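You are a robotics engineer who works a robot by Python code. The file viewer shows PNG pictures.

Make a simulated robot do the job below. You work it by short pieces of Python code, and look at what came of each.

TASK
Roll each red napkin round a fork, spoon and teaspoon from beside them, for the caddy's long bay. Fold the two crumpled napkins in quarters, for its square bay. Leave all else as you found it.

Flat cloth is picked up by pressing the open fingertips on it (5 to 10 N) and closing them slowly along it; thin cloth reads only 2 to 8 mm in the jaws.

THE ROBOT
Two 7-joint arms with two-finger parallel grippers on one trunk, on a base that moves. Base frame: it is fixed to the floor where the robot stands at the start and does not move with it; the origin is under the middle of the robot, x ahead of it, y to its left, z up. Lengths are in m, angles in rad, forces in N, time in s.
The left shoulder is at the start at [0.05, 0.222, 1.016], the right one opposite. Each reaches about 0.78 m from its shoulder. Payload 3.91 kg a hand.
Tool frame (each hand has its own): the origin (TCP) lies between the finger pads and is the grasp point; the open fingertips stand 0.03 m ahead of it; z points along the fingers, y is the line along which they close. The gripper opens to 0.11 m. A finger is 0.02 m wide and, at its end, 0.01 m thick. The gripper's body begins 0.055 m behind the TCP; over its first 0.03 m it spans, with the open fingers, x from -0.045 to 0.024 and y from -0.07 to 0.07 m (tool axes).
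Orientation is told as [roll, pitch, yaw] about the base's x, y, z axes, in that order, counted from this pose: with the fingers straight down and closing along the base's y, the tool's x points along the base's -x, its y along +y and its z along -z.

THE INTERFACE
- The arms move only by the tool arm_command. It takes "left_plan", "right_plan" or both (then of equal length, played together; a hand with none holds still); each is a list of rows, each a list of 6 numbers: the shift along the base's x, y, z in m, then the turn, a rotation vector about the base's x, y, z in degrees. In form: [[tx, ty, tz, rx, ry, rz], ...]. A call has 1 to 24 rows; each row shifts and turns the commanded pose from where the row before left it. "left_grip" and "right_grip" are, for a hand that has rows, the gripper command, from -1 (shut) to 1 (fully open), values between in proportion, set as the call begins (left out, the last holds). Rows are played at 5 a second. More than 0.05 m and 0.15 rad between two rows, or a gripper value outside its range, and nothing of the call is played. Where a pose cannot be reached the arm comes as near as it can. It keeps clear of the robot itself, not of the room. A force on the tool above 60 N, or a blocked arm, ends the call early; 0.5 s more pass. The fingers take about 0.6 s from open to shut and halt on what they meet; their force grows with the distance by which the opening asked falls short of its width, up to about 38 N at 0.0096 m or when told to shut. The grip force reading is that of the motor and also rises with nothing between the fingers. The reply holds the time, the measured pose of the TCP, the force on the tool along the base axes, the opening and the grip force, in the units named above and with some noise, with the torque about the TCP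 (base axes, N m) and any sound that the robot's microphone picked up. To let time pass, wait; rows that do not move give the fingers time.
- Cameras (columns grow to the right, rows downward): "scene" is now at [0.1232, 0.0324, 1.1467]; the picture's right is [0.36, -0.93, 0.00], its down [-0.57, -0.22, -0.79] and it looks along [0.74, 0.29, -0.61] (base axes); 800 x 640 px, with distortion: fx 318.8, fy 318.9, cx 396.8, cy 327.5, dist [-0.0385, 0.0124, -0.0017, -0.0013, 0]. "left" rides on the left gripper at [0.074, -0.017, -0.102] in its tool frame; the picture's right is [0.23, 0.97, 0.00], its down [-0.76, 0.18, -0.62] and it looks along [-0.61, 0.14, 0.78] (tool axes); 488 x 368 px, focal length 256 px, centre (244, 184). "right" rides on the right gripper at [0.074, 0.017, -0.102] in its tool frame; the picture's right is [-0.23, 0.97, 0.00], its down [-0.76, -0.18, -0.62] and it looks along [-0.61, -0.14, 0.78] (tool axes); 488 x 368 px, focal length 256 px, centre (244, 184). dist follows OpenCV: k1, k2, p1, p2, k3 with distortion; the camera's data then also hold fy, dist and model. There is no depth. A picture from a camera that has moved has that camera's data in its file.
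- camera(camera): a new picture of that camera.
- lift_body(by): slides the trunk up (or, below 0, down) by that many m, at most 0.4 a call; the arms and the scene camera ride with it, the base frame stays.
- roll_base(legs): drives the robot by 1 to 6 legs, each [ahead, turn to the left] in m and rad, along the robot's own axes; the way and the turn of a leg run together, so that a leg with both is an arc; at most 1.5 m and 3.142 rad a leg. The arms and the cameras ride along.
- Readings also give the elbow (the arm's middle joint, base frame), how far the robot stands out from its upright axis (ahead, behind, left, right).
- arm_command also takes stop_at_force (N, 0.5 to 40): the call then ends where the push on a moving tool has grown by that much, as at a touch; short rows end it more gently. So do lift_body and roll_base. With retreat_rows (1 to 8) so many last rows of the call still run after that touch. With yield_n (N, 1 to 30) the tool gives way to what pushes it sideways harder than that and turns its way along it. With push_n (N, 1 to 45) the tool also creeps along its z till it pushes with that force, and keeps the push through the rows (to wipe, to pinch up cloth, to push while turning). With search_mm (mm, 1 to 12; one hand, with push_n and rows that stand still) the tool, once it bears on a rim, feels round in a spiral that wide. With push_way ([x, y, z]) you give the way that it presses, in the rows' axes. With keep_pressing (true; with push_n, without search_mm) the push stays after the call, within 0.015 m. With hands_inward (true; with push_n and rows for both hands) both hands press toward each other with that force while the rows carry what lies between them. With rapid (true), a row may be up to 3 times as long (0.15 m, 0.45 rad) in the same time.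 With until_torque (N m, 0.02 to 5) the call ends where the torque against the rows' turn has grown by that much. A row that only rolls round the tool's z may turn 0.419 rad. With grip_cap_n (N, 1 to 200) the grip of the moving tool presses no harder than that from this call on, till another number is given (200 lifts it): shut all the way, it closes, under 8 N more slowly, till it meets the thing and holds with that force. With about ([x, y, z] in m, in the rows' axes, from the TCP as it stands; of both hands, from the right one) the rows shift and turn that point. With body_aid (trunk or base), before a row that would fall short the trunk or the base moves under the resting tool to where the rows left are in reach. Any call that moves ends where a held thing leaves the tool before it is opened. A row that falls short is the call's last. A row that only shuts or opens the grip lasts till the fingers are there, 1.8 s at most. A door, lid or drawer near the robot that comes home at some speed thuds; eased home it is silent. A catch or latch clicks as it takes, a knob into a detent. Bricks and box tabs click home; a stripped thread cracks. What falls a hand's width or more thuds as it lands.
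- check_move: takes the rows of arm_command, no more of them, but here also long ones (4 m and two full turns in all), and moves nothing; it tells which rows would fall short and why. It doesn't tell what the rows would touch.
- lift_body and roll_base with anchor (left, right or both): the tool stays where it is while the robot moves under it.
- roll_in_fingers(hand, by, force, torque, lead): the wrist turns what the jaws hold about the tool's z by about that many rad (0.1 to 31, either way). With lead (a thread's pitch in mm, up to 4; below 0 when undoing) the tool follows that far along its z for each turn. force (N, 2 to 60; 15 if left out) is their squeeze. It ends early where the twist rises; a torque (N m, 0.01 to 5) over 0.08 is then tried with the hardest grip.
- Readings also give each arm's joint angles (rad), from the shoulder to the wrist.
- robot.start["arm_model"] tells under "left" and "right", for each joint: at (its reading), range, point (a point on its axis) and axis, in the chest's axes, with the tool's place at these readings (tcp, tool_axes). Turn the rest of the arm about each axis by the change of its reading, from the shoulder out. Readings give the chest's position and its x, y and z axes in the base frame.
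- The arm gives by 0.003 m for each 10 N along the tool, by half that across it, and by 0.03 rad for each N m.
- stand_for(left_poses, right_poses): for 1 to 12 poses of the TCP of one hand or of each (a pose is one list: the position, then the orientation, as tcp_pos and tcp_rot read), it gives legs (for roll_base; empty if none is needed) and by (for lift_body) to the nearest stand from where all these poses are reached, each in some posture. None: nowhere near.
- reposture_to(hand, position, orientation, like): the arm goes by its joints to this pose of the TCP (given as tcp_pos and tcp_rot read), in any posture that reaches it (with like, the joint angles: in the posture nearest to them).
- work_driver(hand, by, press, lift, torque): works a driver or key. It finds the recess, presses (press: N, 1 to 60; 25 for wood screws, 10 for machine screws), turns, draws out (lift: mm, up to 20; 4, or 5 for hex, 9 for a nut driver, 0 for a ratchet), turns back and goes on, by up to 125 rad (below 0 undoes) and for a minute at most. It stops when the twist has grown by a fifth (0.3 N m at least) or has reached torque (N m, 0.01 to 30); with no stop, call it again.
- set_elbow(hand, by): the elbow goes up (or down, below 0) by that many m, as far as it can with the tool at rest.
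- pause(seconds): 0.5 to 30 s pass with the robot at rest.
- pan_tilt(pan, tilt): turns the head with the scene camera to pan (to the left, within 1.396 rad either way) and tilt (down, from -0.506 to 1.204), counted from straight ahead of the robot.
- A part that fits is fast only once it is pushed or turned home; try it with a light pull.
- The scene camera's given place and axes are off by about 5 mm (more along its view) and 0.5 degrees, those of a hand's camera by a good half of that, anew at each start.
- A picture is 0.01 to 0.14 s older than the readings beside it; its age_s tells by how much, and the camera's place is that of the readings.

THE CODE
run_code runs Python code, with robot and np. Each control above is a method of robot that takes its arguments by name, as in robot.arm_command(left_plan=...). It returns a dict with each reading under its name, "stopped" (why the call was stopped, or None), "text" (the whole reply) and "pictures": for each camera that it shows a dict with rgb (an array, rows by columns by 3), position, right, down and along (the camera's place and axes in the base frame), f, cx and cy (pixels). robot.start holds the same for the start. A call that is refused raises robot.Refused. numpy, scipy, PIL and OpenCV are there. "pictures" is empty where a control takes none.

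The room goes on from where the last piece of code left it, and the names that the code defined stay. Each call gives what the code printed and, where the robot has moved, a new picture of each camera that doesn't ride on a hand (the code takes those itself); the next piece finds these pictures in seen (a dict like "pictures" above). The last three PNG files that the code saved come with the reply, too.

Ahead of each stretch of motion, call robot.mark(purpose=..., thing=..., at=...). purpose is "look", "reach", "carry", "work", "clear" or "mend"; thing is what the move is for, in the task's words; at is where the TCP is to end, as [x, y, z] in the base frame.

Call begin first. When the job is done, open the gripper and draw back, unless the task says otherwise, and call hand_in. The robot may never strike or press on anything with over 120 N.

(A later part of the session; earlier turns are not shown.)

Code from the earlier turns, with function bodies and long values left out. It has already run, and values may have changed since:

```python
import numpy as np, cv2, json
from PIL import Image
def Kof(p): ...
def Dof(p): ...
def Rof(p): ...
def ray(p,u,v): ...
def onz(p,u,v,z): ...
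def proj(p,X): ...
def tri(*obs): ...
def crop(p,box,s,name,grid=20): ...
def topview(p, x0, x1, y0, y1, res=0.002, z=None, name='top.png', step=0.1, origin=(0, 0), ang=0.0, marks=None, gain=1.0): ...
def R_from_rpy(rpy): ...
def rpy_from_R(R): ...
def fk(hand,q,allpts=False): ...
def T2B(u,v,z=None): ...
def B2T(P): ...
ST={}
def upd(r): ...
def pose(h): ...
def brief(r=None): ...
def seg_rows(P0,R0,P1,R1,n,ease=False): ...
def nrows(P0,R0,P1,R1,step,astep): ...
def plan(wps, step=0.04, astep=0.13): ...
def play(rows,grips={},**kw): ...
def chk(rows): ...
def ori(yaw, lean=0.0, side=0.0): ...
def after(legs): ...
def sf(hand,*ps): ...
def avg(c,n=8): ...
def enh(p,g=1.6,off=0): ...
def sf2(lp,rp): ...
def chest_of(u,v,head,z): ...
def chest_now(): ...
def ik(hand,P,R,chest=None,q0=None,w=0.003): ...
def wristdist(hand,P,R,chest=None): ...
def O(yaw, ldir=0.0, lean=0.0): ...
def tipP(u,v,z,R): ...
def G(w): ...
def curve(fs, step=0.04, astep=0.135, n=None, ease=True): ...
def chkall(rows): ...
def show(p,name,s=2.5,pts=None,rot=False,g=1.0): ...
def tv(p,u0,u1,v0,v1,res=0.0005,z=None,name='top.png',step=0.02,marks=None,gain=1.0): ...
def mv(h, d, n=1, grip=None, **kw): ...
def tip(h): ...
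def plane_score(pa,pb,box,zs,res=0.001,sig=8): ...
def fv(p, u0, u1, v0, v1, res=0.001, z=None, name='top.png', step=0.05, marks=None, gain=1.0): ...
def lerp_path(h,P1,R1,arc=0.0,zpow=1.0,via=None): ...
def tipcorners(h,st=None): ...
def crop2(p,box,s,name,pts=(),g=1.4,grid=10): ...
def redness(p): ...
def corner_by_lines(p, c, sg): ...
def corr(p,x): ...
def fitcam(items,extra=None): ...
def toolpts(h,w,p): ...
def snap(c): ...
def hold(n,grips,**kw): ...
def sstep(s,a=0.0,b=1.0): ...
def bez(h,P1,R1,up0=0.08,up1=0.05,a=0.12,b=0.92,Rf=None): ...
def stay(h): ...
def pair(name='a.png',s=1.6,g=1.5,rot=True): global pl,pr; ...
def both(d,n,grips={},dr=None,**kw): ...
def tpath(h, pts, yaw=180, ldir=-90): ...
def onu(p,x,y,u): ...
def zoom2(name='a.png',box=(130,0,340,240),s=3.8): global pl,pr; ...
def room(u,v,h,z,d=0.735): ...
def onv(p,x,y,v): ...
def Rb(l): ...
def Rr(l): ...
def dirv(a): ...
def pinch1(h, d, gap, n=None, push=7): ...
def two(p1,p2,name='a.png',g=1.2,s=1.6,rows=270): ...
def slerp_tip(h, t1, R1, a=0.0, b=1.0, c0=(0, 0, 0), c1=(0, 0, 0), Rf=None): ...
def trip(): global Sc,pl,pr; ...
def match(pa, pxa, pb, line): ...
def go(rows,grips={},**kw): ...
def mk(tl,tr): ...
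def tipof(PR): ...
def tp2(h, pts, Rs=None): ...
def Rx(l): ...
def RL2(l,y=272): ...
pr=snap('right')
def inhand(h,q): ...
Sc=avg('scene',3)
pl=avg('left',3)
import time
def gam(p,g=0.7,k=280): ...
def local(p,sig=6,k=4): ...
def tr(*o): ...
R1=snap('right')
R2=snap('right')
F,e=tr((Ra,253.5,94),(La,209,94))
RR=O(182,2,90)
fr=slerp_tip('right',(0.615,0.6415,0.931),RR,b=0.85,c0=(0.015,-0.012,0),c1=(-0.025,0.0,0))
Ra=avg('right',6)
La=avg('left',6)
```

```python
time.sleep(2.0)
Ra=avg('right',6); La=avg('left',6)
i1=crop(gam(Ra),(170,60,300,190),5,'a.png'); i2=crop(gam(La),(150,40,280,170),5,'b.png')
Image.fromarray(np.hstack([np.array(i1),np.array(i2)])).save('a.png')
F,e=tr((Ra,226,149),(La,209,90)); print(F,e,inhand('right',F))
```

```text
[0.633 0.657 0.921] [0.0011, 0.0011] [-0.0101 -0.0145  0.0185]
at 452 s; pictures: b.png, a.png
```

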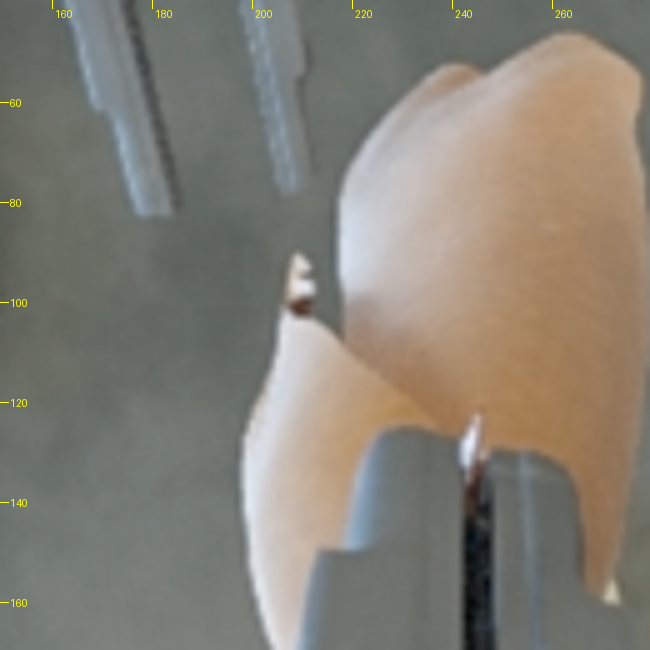

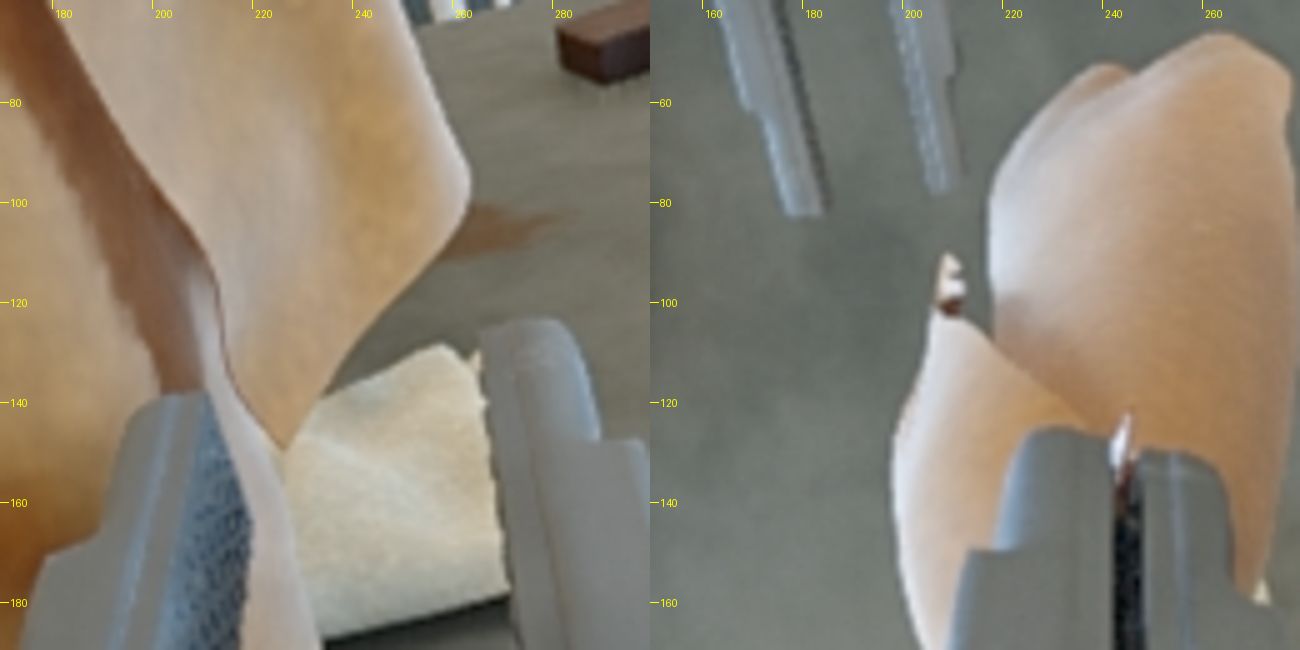

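```python
fr=slerp_tip('right',(0.654,0.652,0.932),RR,c0=(0.003,0.010,0.001),c1=(-0.03,0.0,0))
r=go(curve({'right':fr},n=6))
time.sleep(1.5)
Ra=avg('right',6); La=avg('left',6)
i1=crop(gam(Ra),(170,80,300,230),5,'a.png'); i2=crop(gam(La),(150,20,280,170),5,'b.png')
Image.fromarray(np.hstack([np.array(i1),np.array(i2)])).save('a.png'); print(tip('right'))
```

```text
[0.65390768 0.65110782 0.9317598 ]
at 454 s; pictures: scene, b.png, a.png
```

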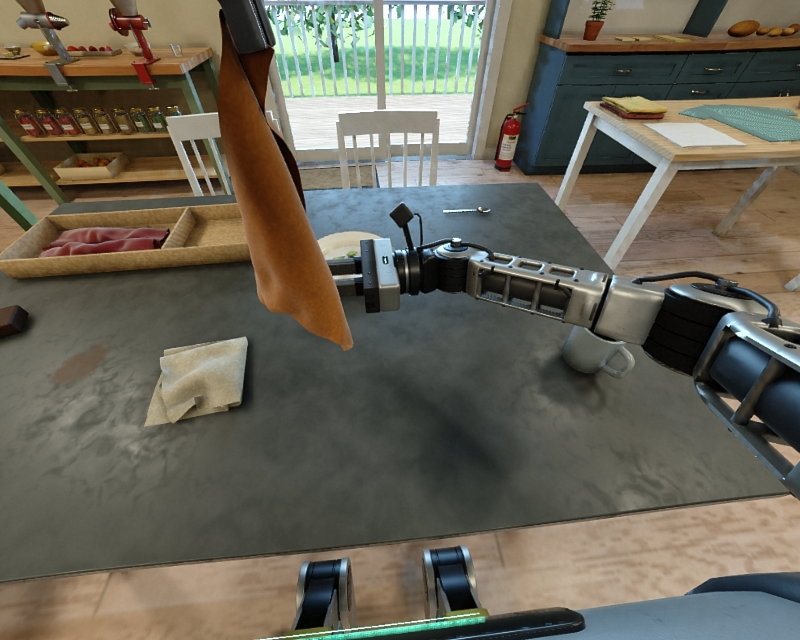

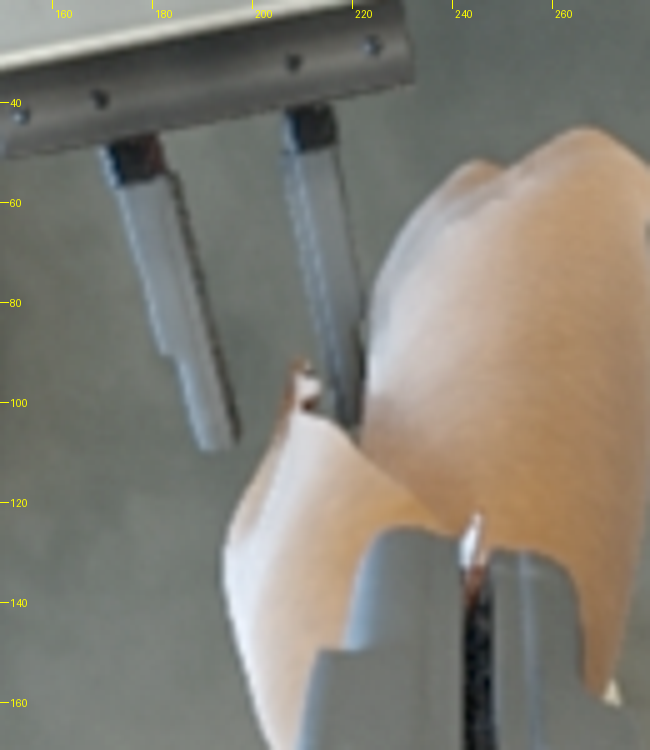

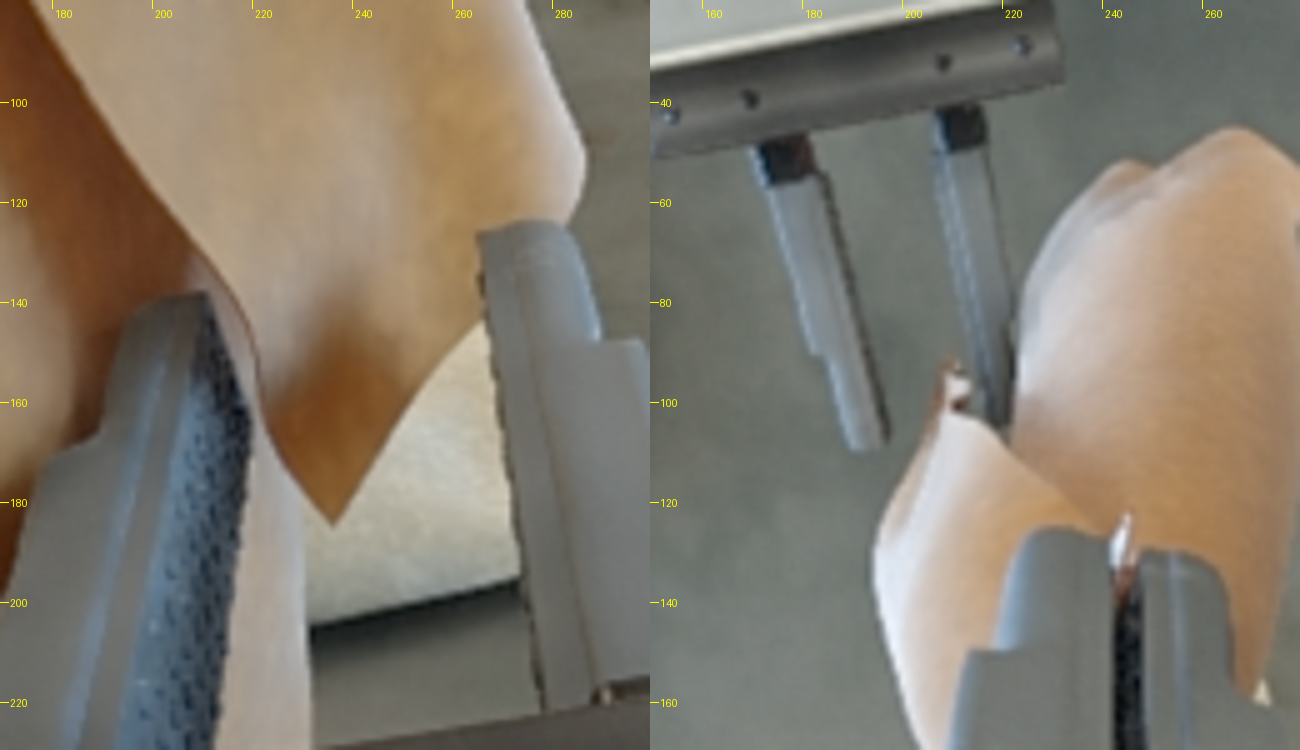

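```python
robot.mark(purpose='work',thing='orange napkin: grip the second corner and spread it',at=[float(x) for x in tipP(0.435,0.785,1.115,O(180,0,8))])
r=mv('right',(0,0.004,0),3,grip=-1,grip_cap_n=200); print(ST['right_width'],ST['right_finger_force'])
Lp=[(0.635,0.71,1.19),(0.655,0.73,1.18),(0.68,0.76,1.15),(0.70,0.785,1.115)]
Rp=[(0.575,0.62,0.955),(0.485,0.64,1.02),(0.445,0.715,1.085),(0.435,0.785,1.115)]
for a,b in zip(Lp,Rp): print(round(np.linalg.norm(np.array(a)-b),3))
fl=tp2('left',Lp,[O(300,120,6),O(260,60,5),O(220,20,11),O(180,0,18)])
fr=tp2('right',Rp,[O(184,4,78),O(190,10,52),O(187,7,27),O(180,0,8)])
rows=curve({'left':fl,'right':fr},step=0.035,astep=0.14); print(len(rows['left']))
if ST['right_width']<0.005: r=go(rows)
brief(); time.sleep(2)
trip(); crop(enh(Sc,1.2),(100,0,640,460),2.3,'s.png'); two(pl,pr,'a.png',g=1.2,s=1.5,rows=300)
```

```text
0.0017 38.1
0.259
0.25
0.248
0.265
22
L T [0.6899 0.7843 1.1438] z [ 0.31  0.   -0.95] y [ 0. -1. -0.] F [0.2, 0.8, -1.1] w 0.0017 g 38.2 q [2.44, 0.44, -1.87, 1.8, 2.23, -1.83, -0.37]
R T [0.4309 0.7855 1.1441] z [ 0.14 -0.01 -0.99] y [ 0.   -1.    0.01] F [0.2, -1.4, 1.0] w 0.0017 g 37.9 q [2.51, 0.73, -1.93, 1.92, -0.78, 1.51, -0.48]
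base T [0.562 1.131] -1.56 chest z 1.1135 t 459.9
  > left joints allow a turn about the tool's z of: [2.618, -3.84]
  > right joints allow a turn about the tool's z of: [3.84, -2.793]
  > stops so far: 2
at 462 s; pictures: scene, s.png, a.png
```

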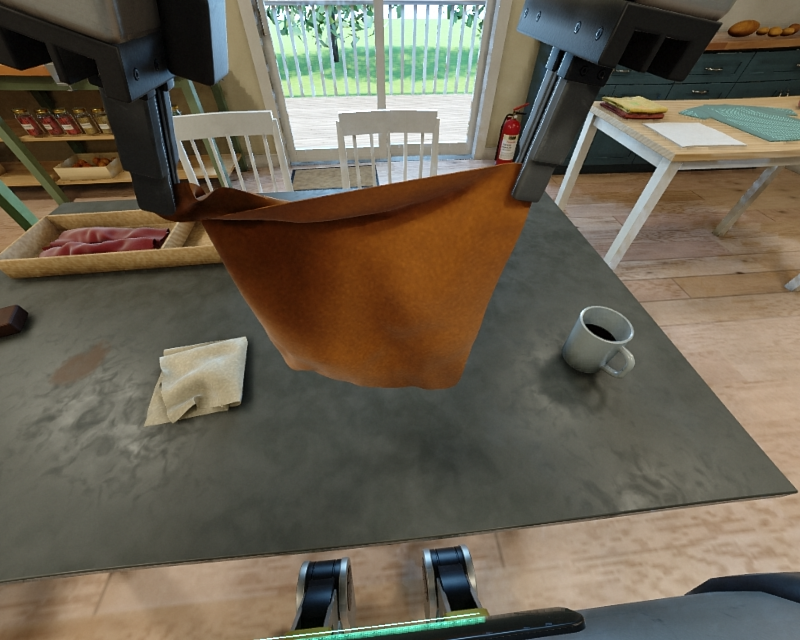

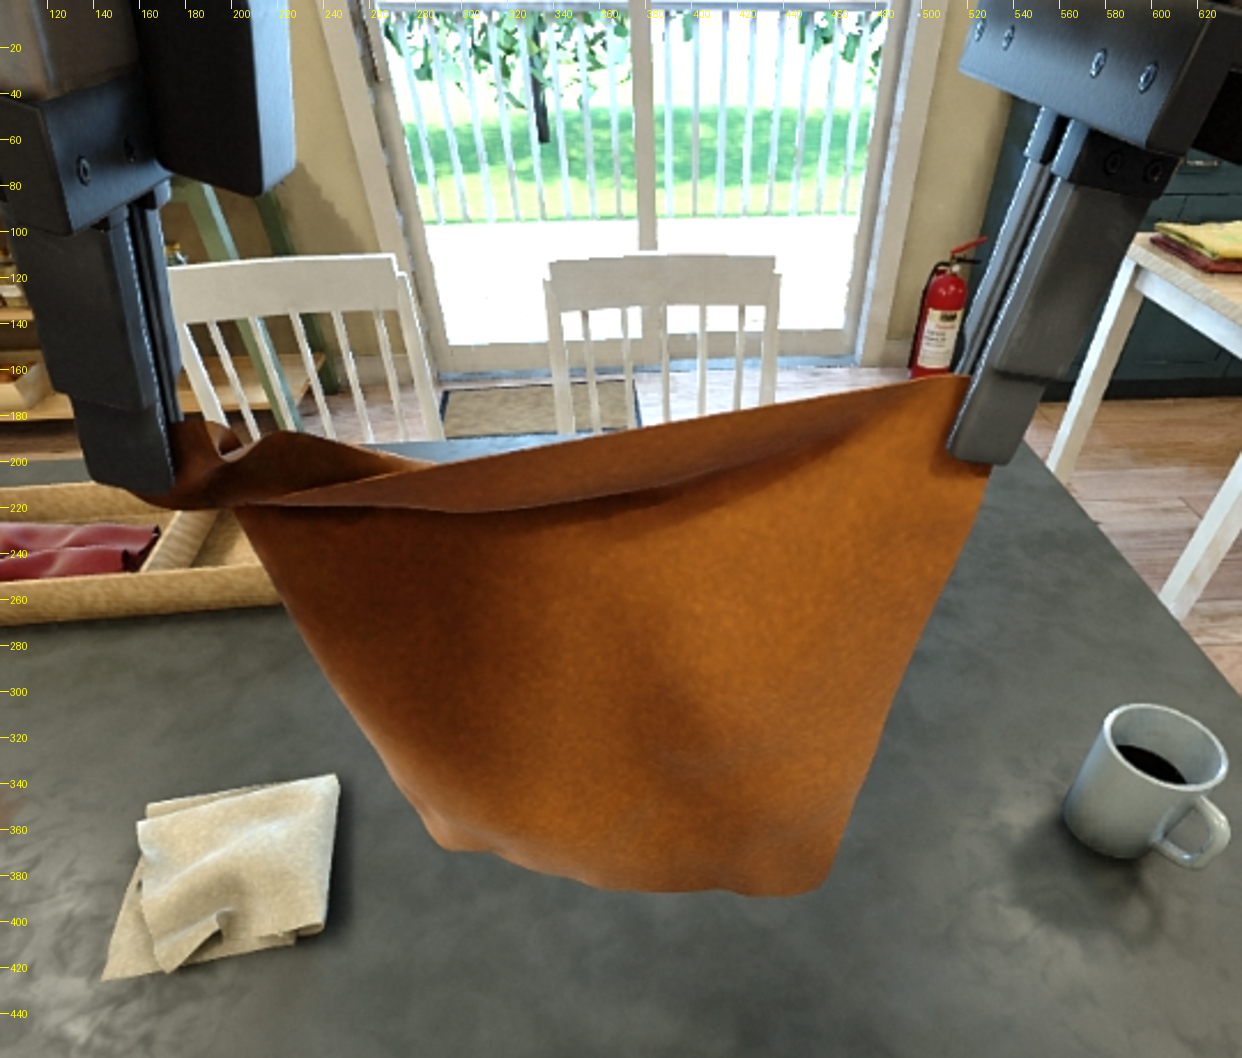

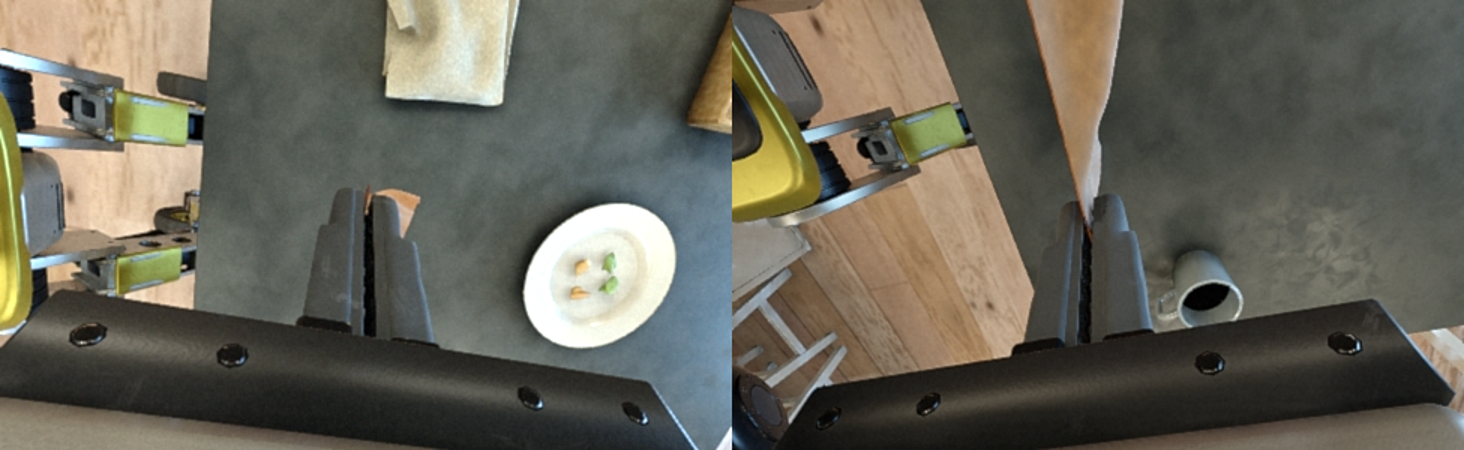

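```python
Sa=avg('scene',16)
q=gam(Sa,0.55,330)
crop(q,(125,150,330,280),6,'s.png',grid=10)
crop(local(Sa,4,3),(125,150,330,280),6,'a.png',grid=10)
for px in [(289,368),(455,387),(520,163),(531,202),(204,221),(136,208),(150,211)]:
    print(px,onv(Sa,*px,0.785).round(3))
```

```text
(289, 368) [0.66  0.785 0.904]
(455, 387) [0.444 0.785 0.831]
(520, 163) [0.441 0.785 1.137]
(531, 202) [0.423 0.785 1.107]
(204, 221) [0.674 0.785 1.102]
(136, 208) [0.716 0.785 1.115]
(150, 211) [0.708 0.785 1.112]
at 462 s; pictures: s.png, a.png
```

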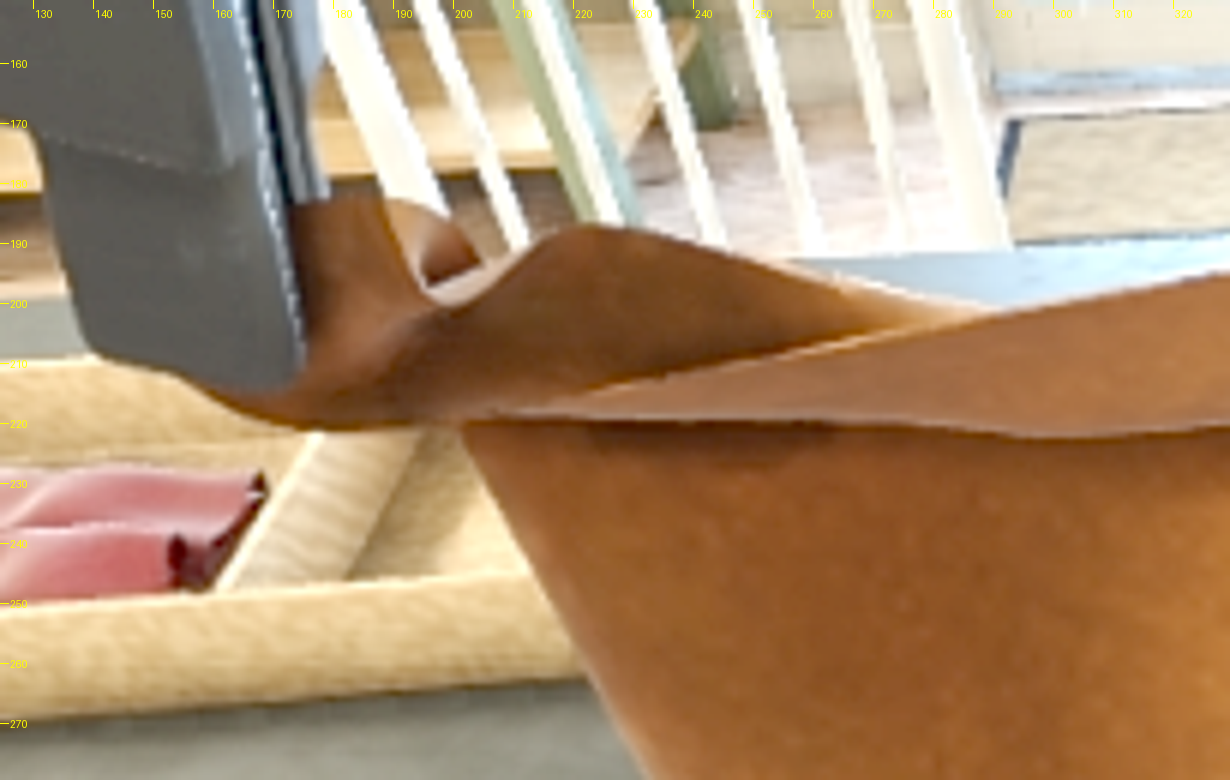

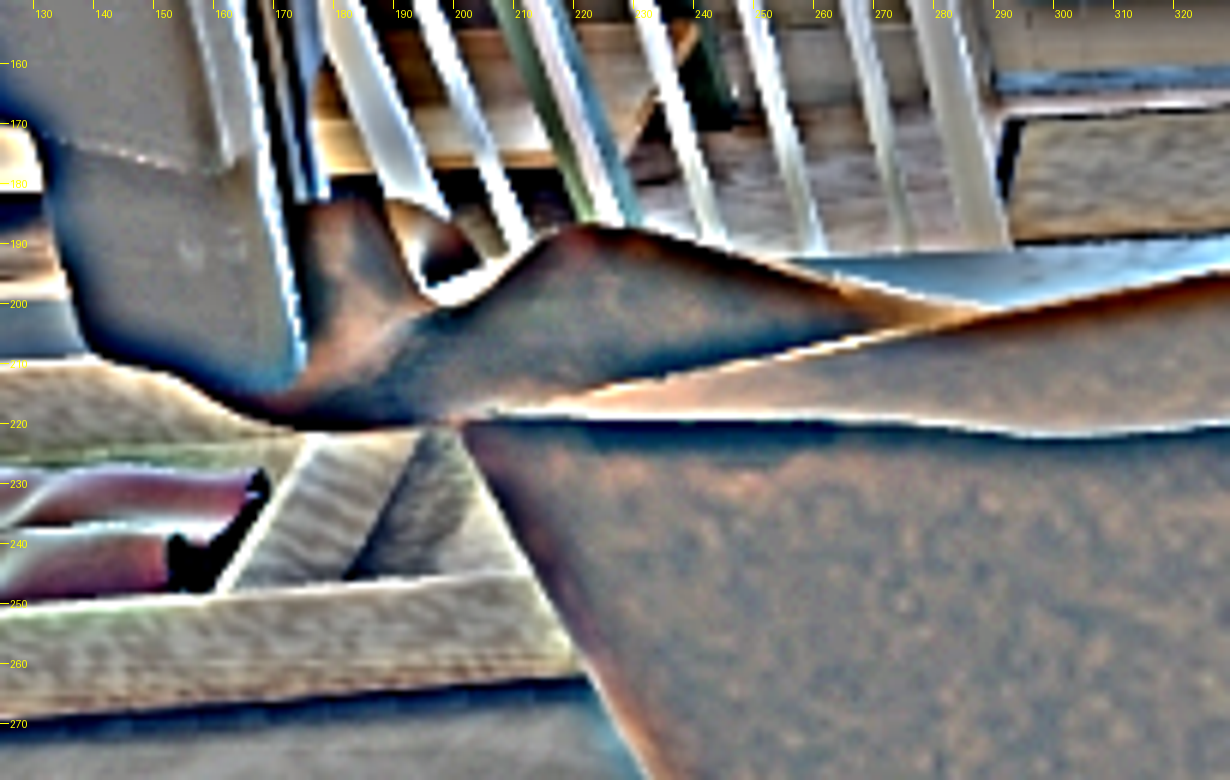

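```python
print('C2',tr((Sa,289,368),(pl,280,131)))
RLh=O(268,178,64)
fl=slerp_tip('left',(0.685,0.795,1.098),RLh); fr=slerp_tip('right',(0.42,0.795,1.092),O(180,0,8))
rows=curve({'left':fl,'right':fr},step=0.03,astep=0.13); print(len(rows['left']),ik('left',*fl(1)))
robot.mark(purpose='work',thing='orange napkin: straighten it and lay it for the first fold',at=[float(x) for x in fl(1)[0]])
r=go(rows)
brief(); time.sleep(2.5)
trip(); crop(gam(Sc),(100,80,640,460),2.3,'s.png'); two(pl,pr,'a.png',g=1.2,s=1.5,rows=300)
```

```text
C2 (array([0.686, 0.698, 0.8  ]), [0.0168, 0.0168])
17 (array([ 2.30484471,  1.30583608, -2.09342628,  2.12287154,  2.77245864,
       -0.96641072,  0.44505146]), 9.796102799959244e-05)
L T [0.7125 0.7952 1.1115] z [-0.9   0.03 -0.44] y [ 0.44 -0.02 -0.9 ] F [3.6, 0.7, -1.2] w 0.0017 g 38.7 q [2.18, 1.33, -1.96, 2.13, 2.73, -0.98, 0.48]
R T [0.4164 0.7949 1.1217] z [ 0.14  0.   -0.99] y [ 0. -1. -0.] F [0.9, -1.2, 0.6] w 0.0017 g 38.0 q [2.49, 0.8, -1.95, 2.01, -0.82, 1.49, -0.47]
base T [0.562 1.131] -1.56 chest z 1.1139 t 465.7
  > left joints allow a turn about the tool's z of: [3.665, -2.618]
  > right joints allow a turn about the tool's z of: [3.84, -2.793]
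  > stops so far: 2
at 466 s; pictures: scene, s.png, a.png
```

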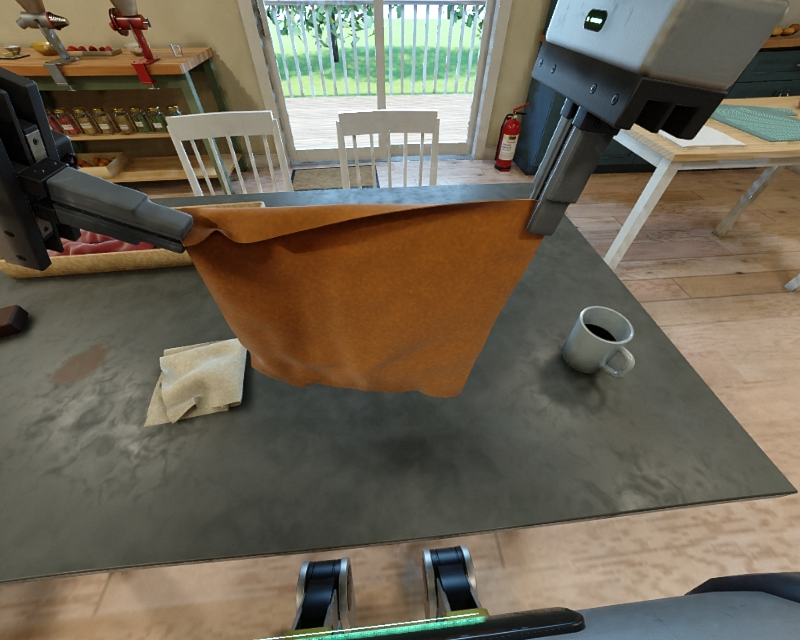

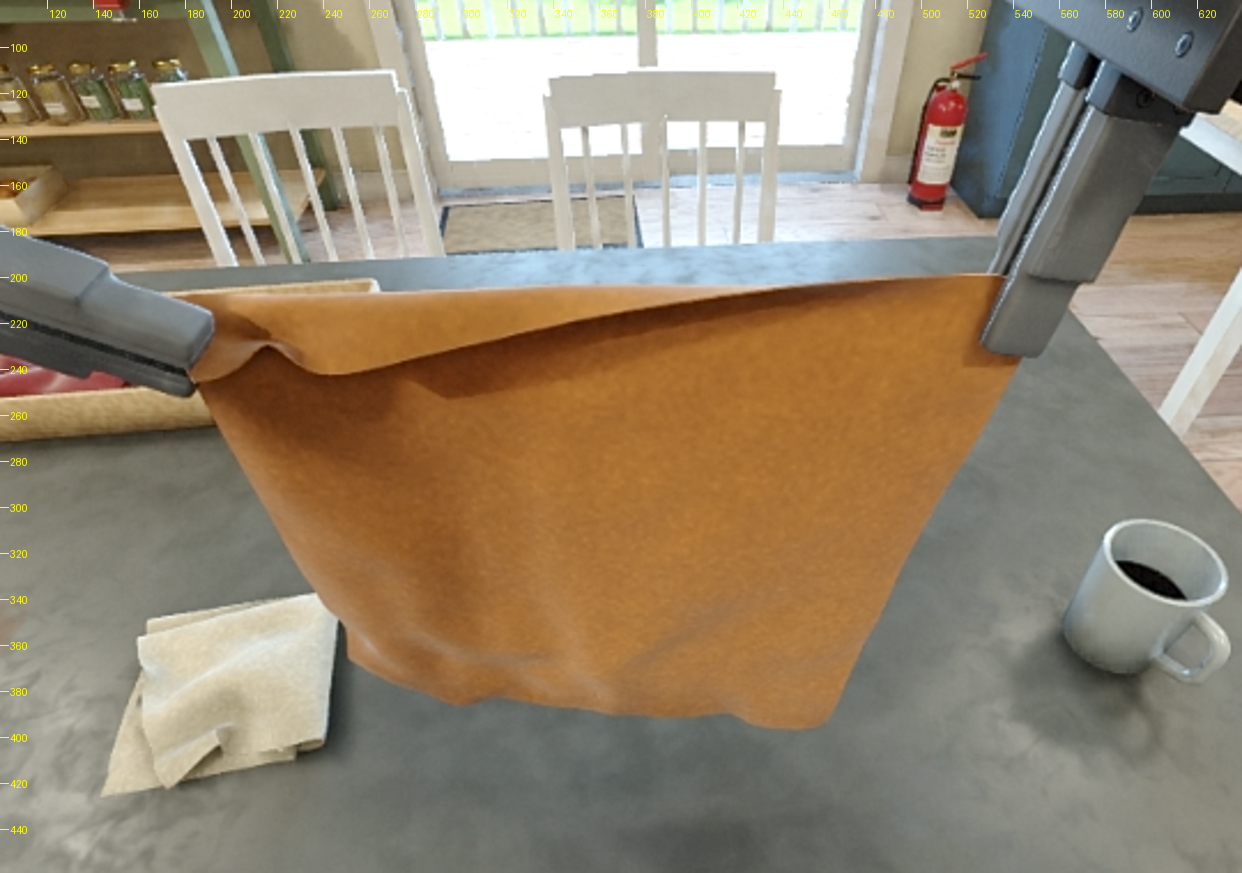

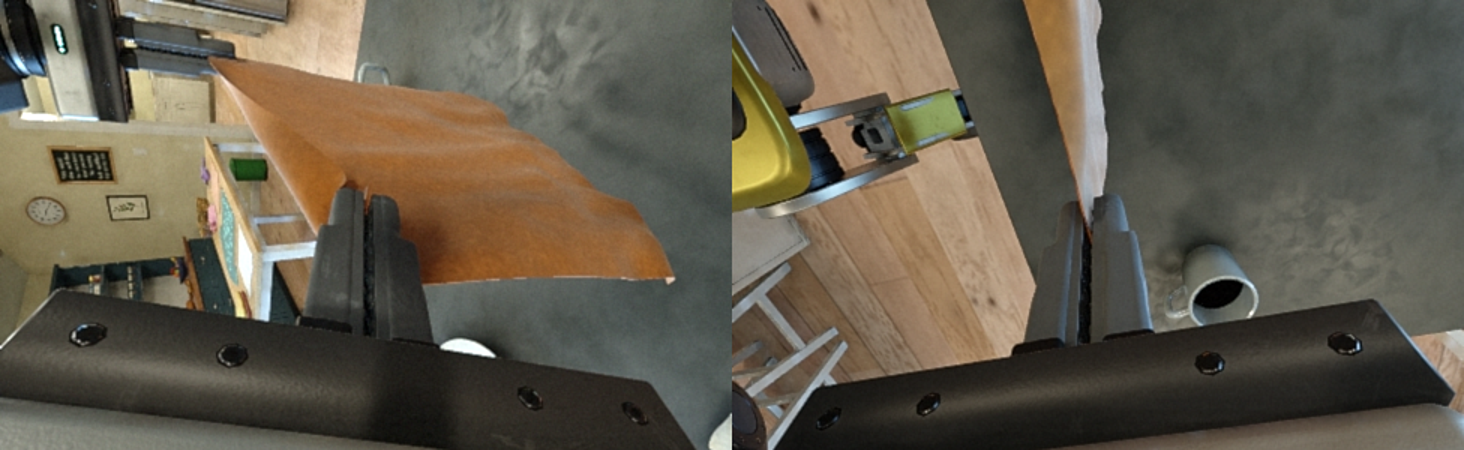

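```python
Sa=avg('scene',8); La=avg('left',8)
crop(gam(Sa),(220,310,500,420),4.4,'s.png'); crop(gam(La),(280,30,488,220),5,'a.png')
print('C2',tr((Sa,251,366),(La,448,188)))
print('D',match(Sa,(459,394),La,[(300,60),(325,66),(338,76)]))
print('mid',match(Sa,(370,390),La,[(338,78),(360,94),(385,112),(400,130),(425,140),(445,180)]))
print('mid2',match(Sa,(300,386),La,[(338,78),(360,94),(385,112),(400,130),(425,140),(445,180)]))
print('F',tr((Sa,547,203),(La,139,40)))
```

```text
C2 (array([0.723, 0.753, 0.871]), [0.0011, 0.0011])
D (array([0.438, 0.791, 0.822]), 0.1, array([319.,  64.]))
mid (array([0.565, 0.78 , 0.831]), 0.1, array([368., 100.]))
mid2 (array([0.669, 0.758, 0.818]), 0.0, array([431., 152.]))
F (array([0.411, 0.788, 1.109]), [0.0004, 0.0004])
at 466 s; pictures: s.png, a.png
```

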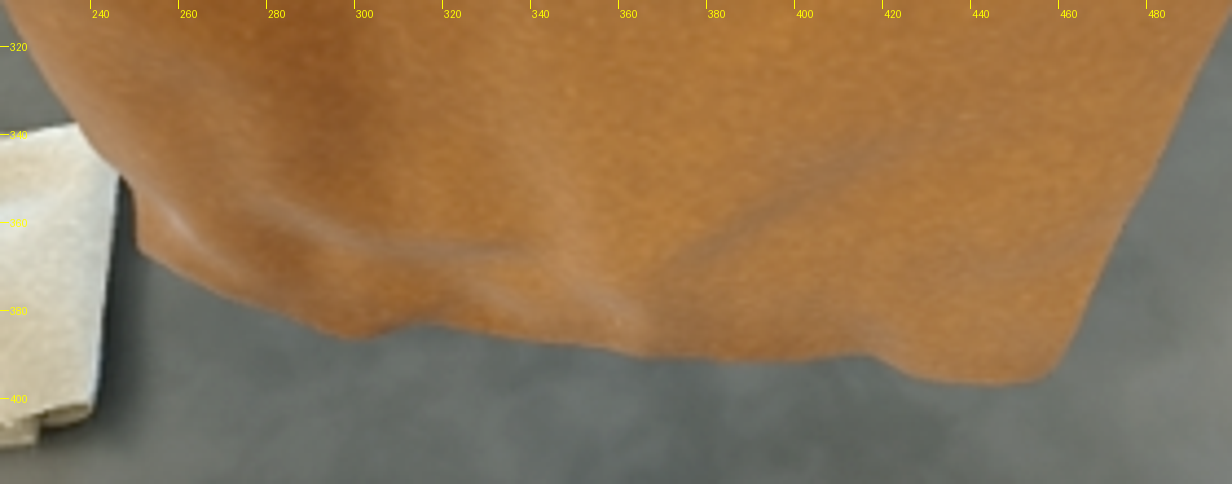

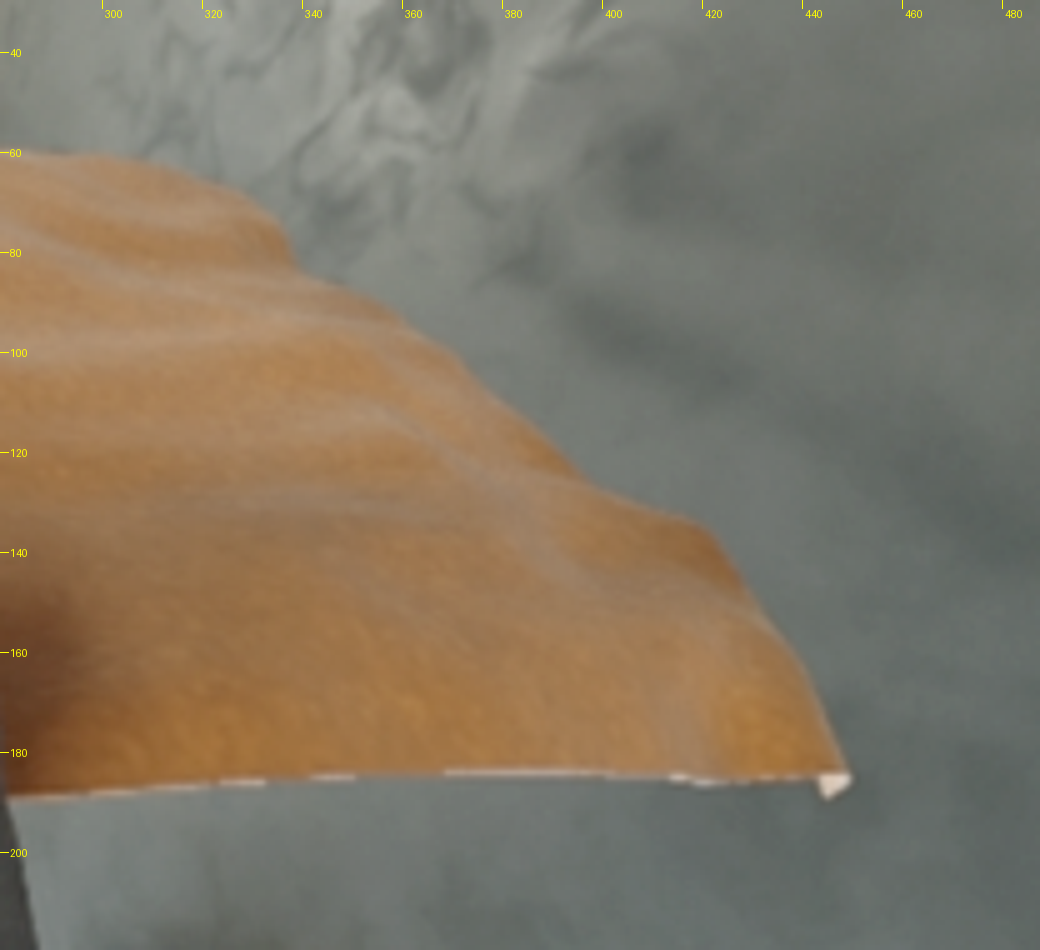

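```python
Ra=avg('right',12); La=avg('left',12); Sa=avg('scene',12)
i1=crop(gam(Ra,0.8,300),(180,0,280,170),6,'a.png'); i2=crop(local(Ra,3,3),(180,0,280,170),6,'a.png')
Image.fromarray(np.hstack([np.array(i1),np.array(i2)])).save('a.png')
crop(local(Sa,8,7),(220,290,500,420),4.4,'s.png'); crop(gam(La),(400,130,470,210),10,'b.png',grid=10)
print(proj(Ra,[T2B(0.723,0.753,0.871),T2B(0.565,0.78,0.83),T2B(0.438,0.79,0.822)]))
```

```text
[[ 216.08185832 -367.92755807]
 [ 235.40118482  -54.65097091]
 [ 249.82032799   62.63084702]]
at 466 s; pictures: a.png, s.png, b.png
```

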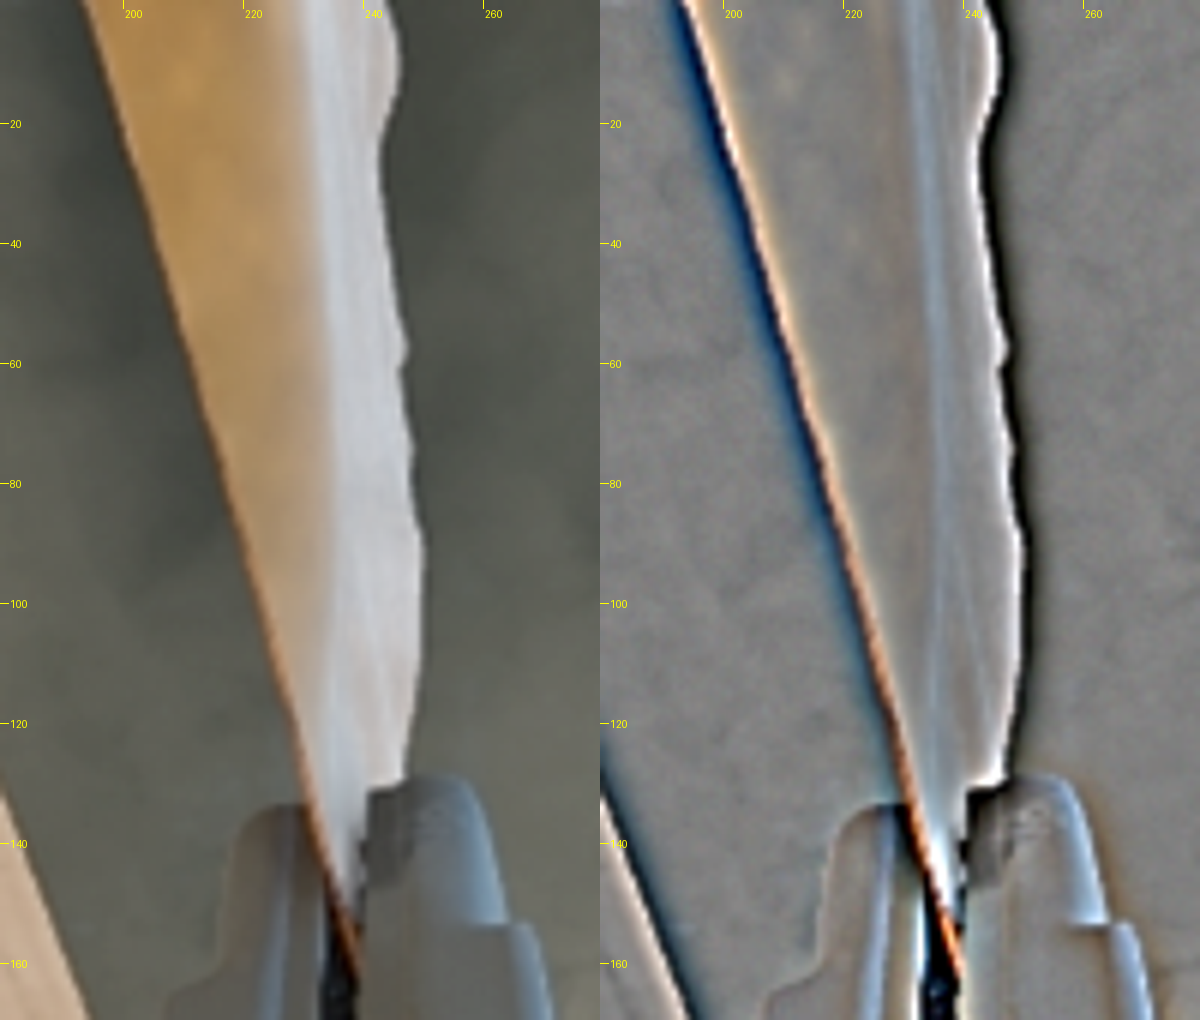

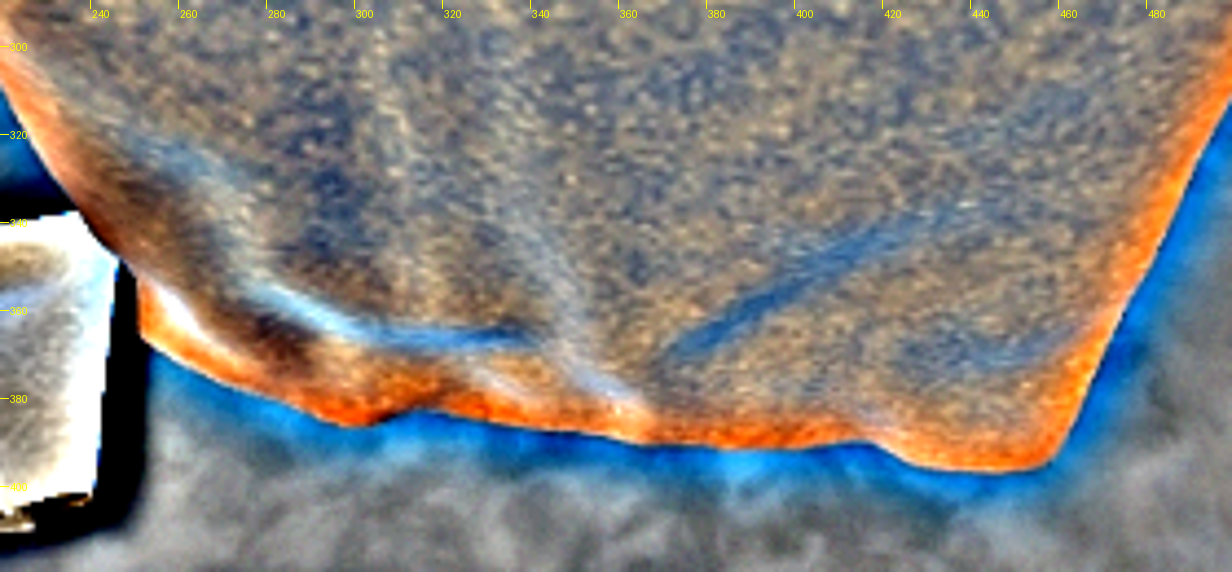

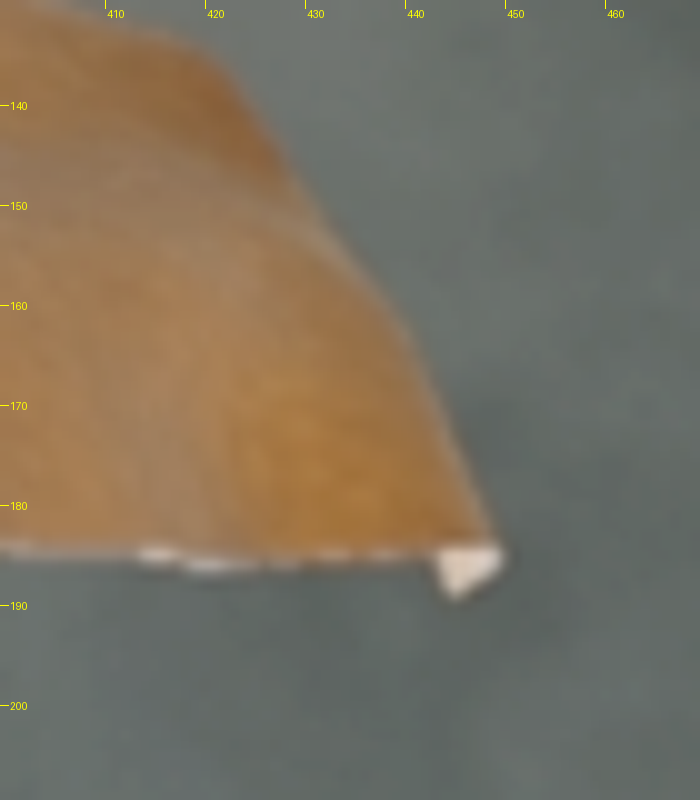

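```python
Rp=[(0.41,0.787,1.047),(0.405,0.765,1.026),(0.40,0.735,1.008),(0.40,0.675,0.957),(0.40,0.60,0.885)]
Lp=[(0.675,0.80,1.065),(0.669,0.78,1.048),(0.665,0.75,1.025),(0.665,0.69,0.965),(0.665,0.615,0.885)]
fl=tp2('left',Lp); fr=tp2('right',Rp)
rows=curve({'left':fl,'right':fr},step=0.022); print(len(rows['left']))
robot.mark(purpose='work',thing='orange napkin: lay the lower half for the first fold',at=[float(x) for x in fl(1)[0]])
r=go(rows)
time.sleep(1.5)
trip(); crop(gam(Sc),(180,180,560,440),3.2,'s.png'); two(pl,pr,'a.png',g=1.2,s=1.5,rows=300); fv(gam(Sc),0.33,0.85,0.52,0.86,res=0.0005,name='top.png')
```

```text
16
at 470 s; pictures: scene, s.png, a.png, top.png
```

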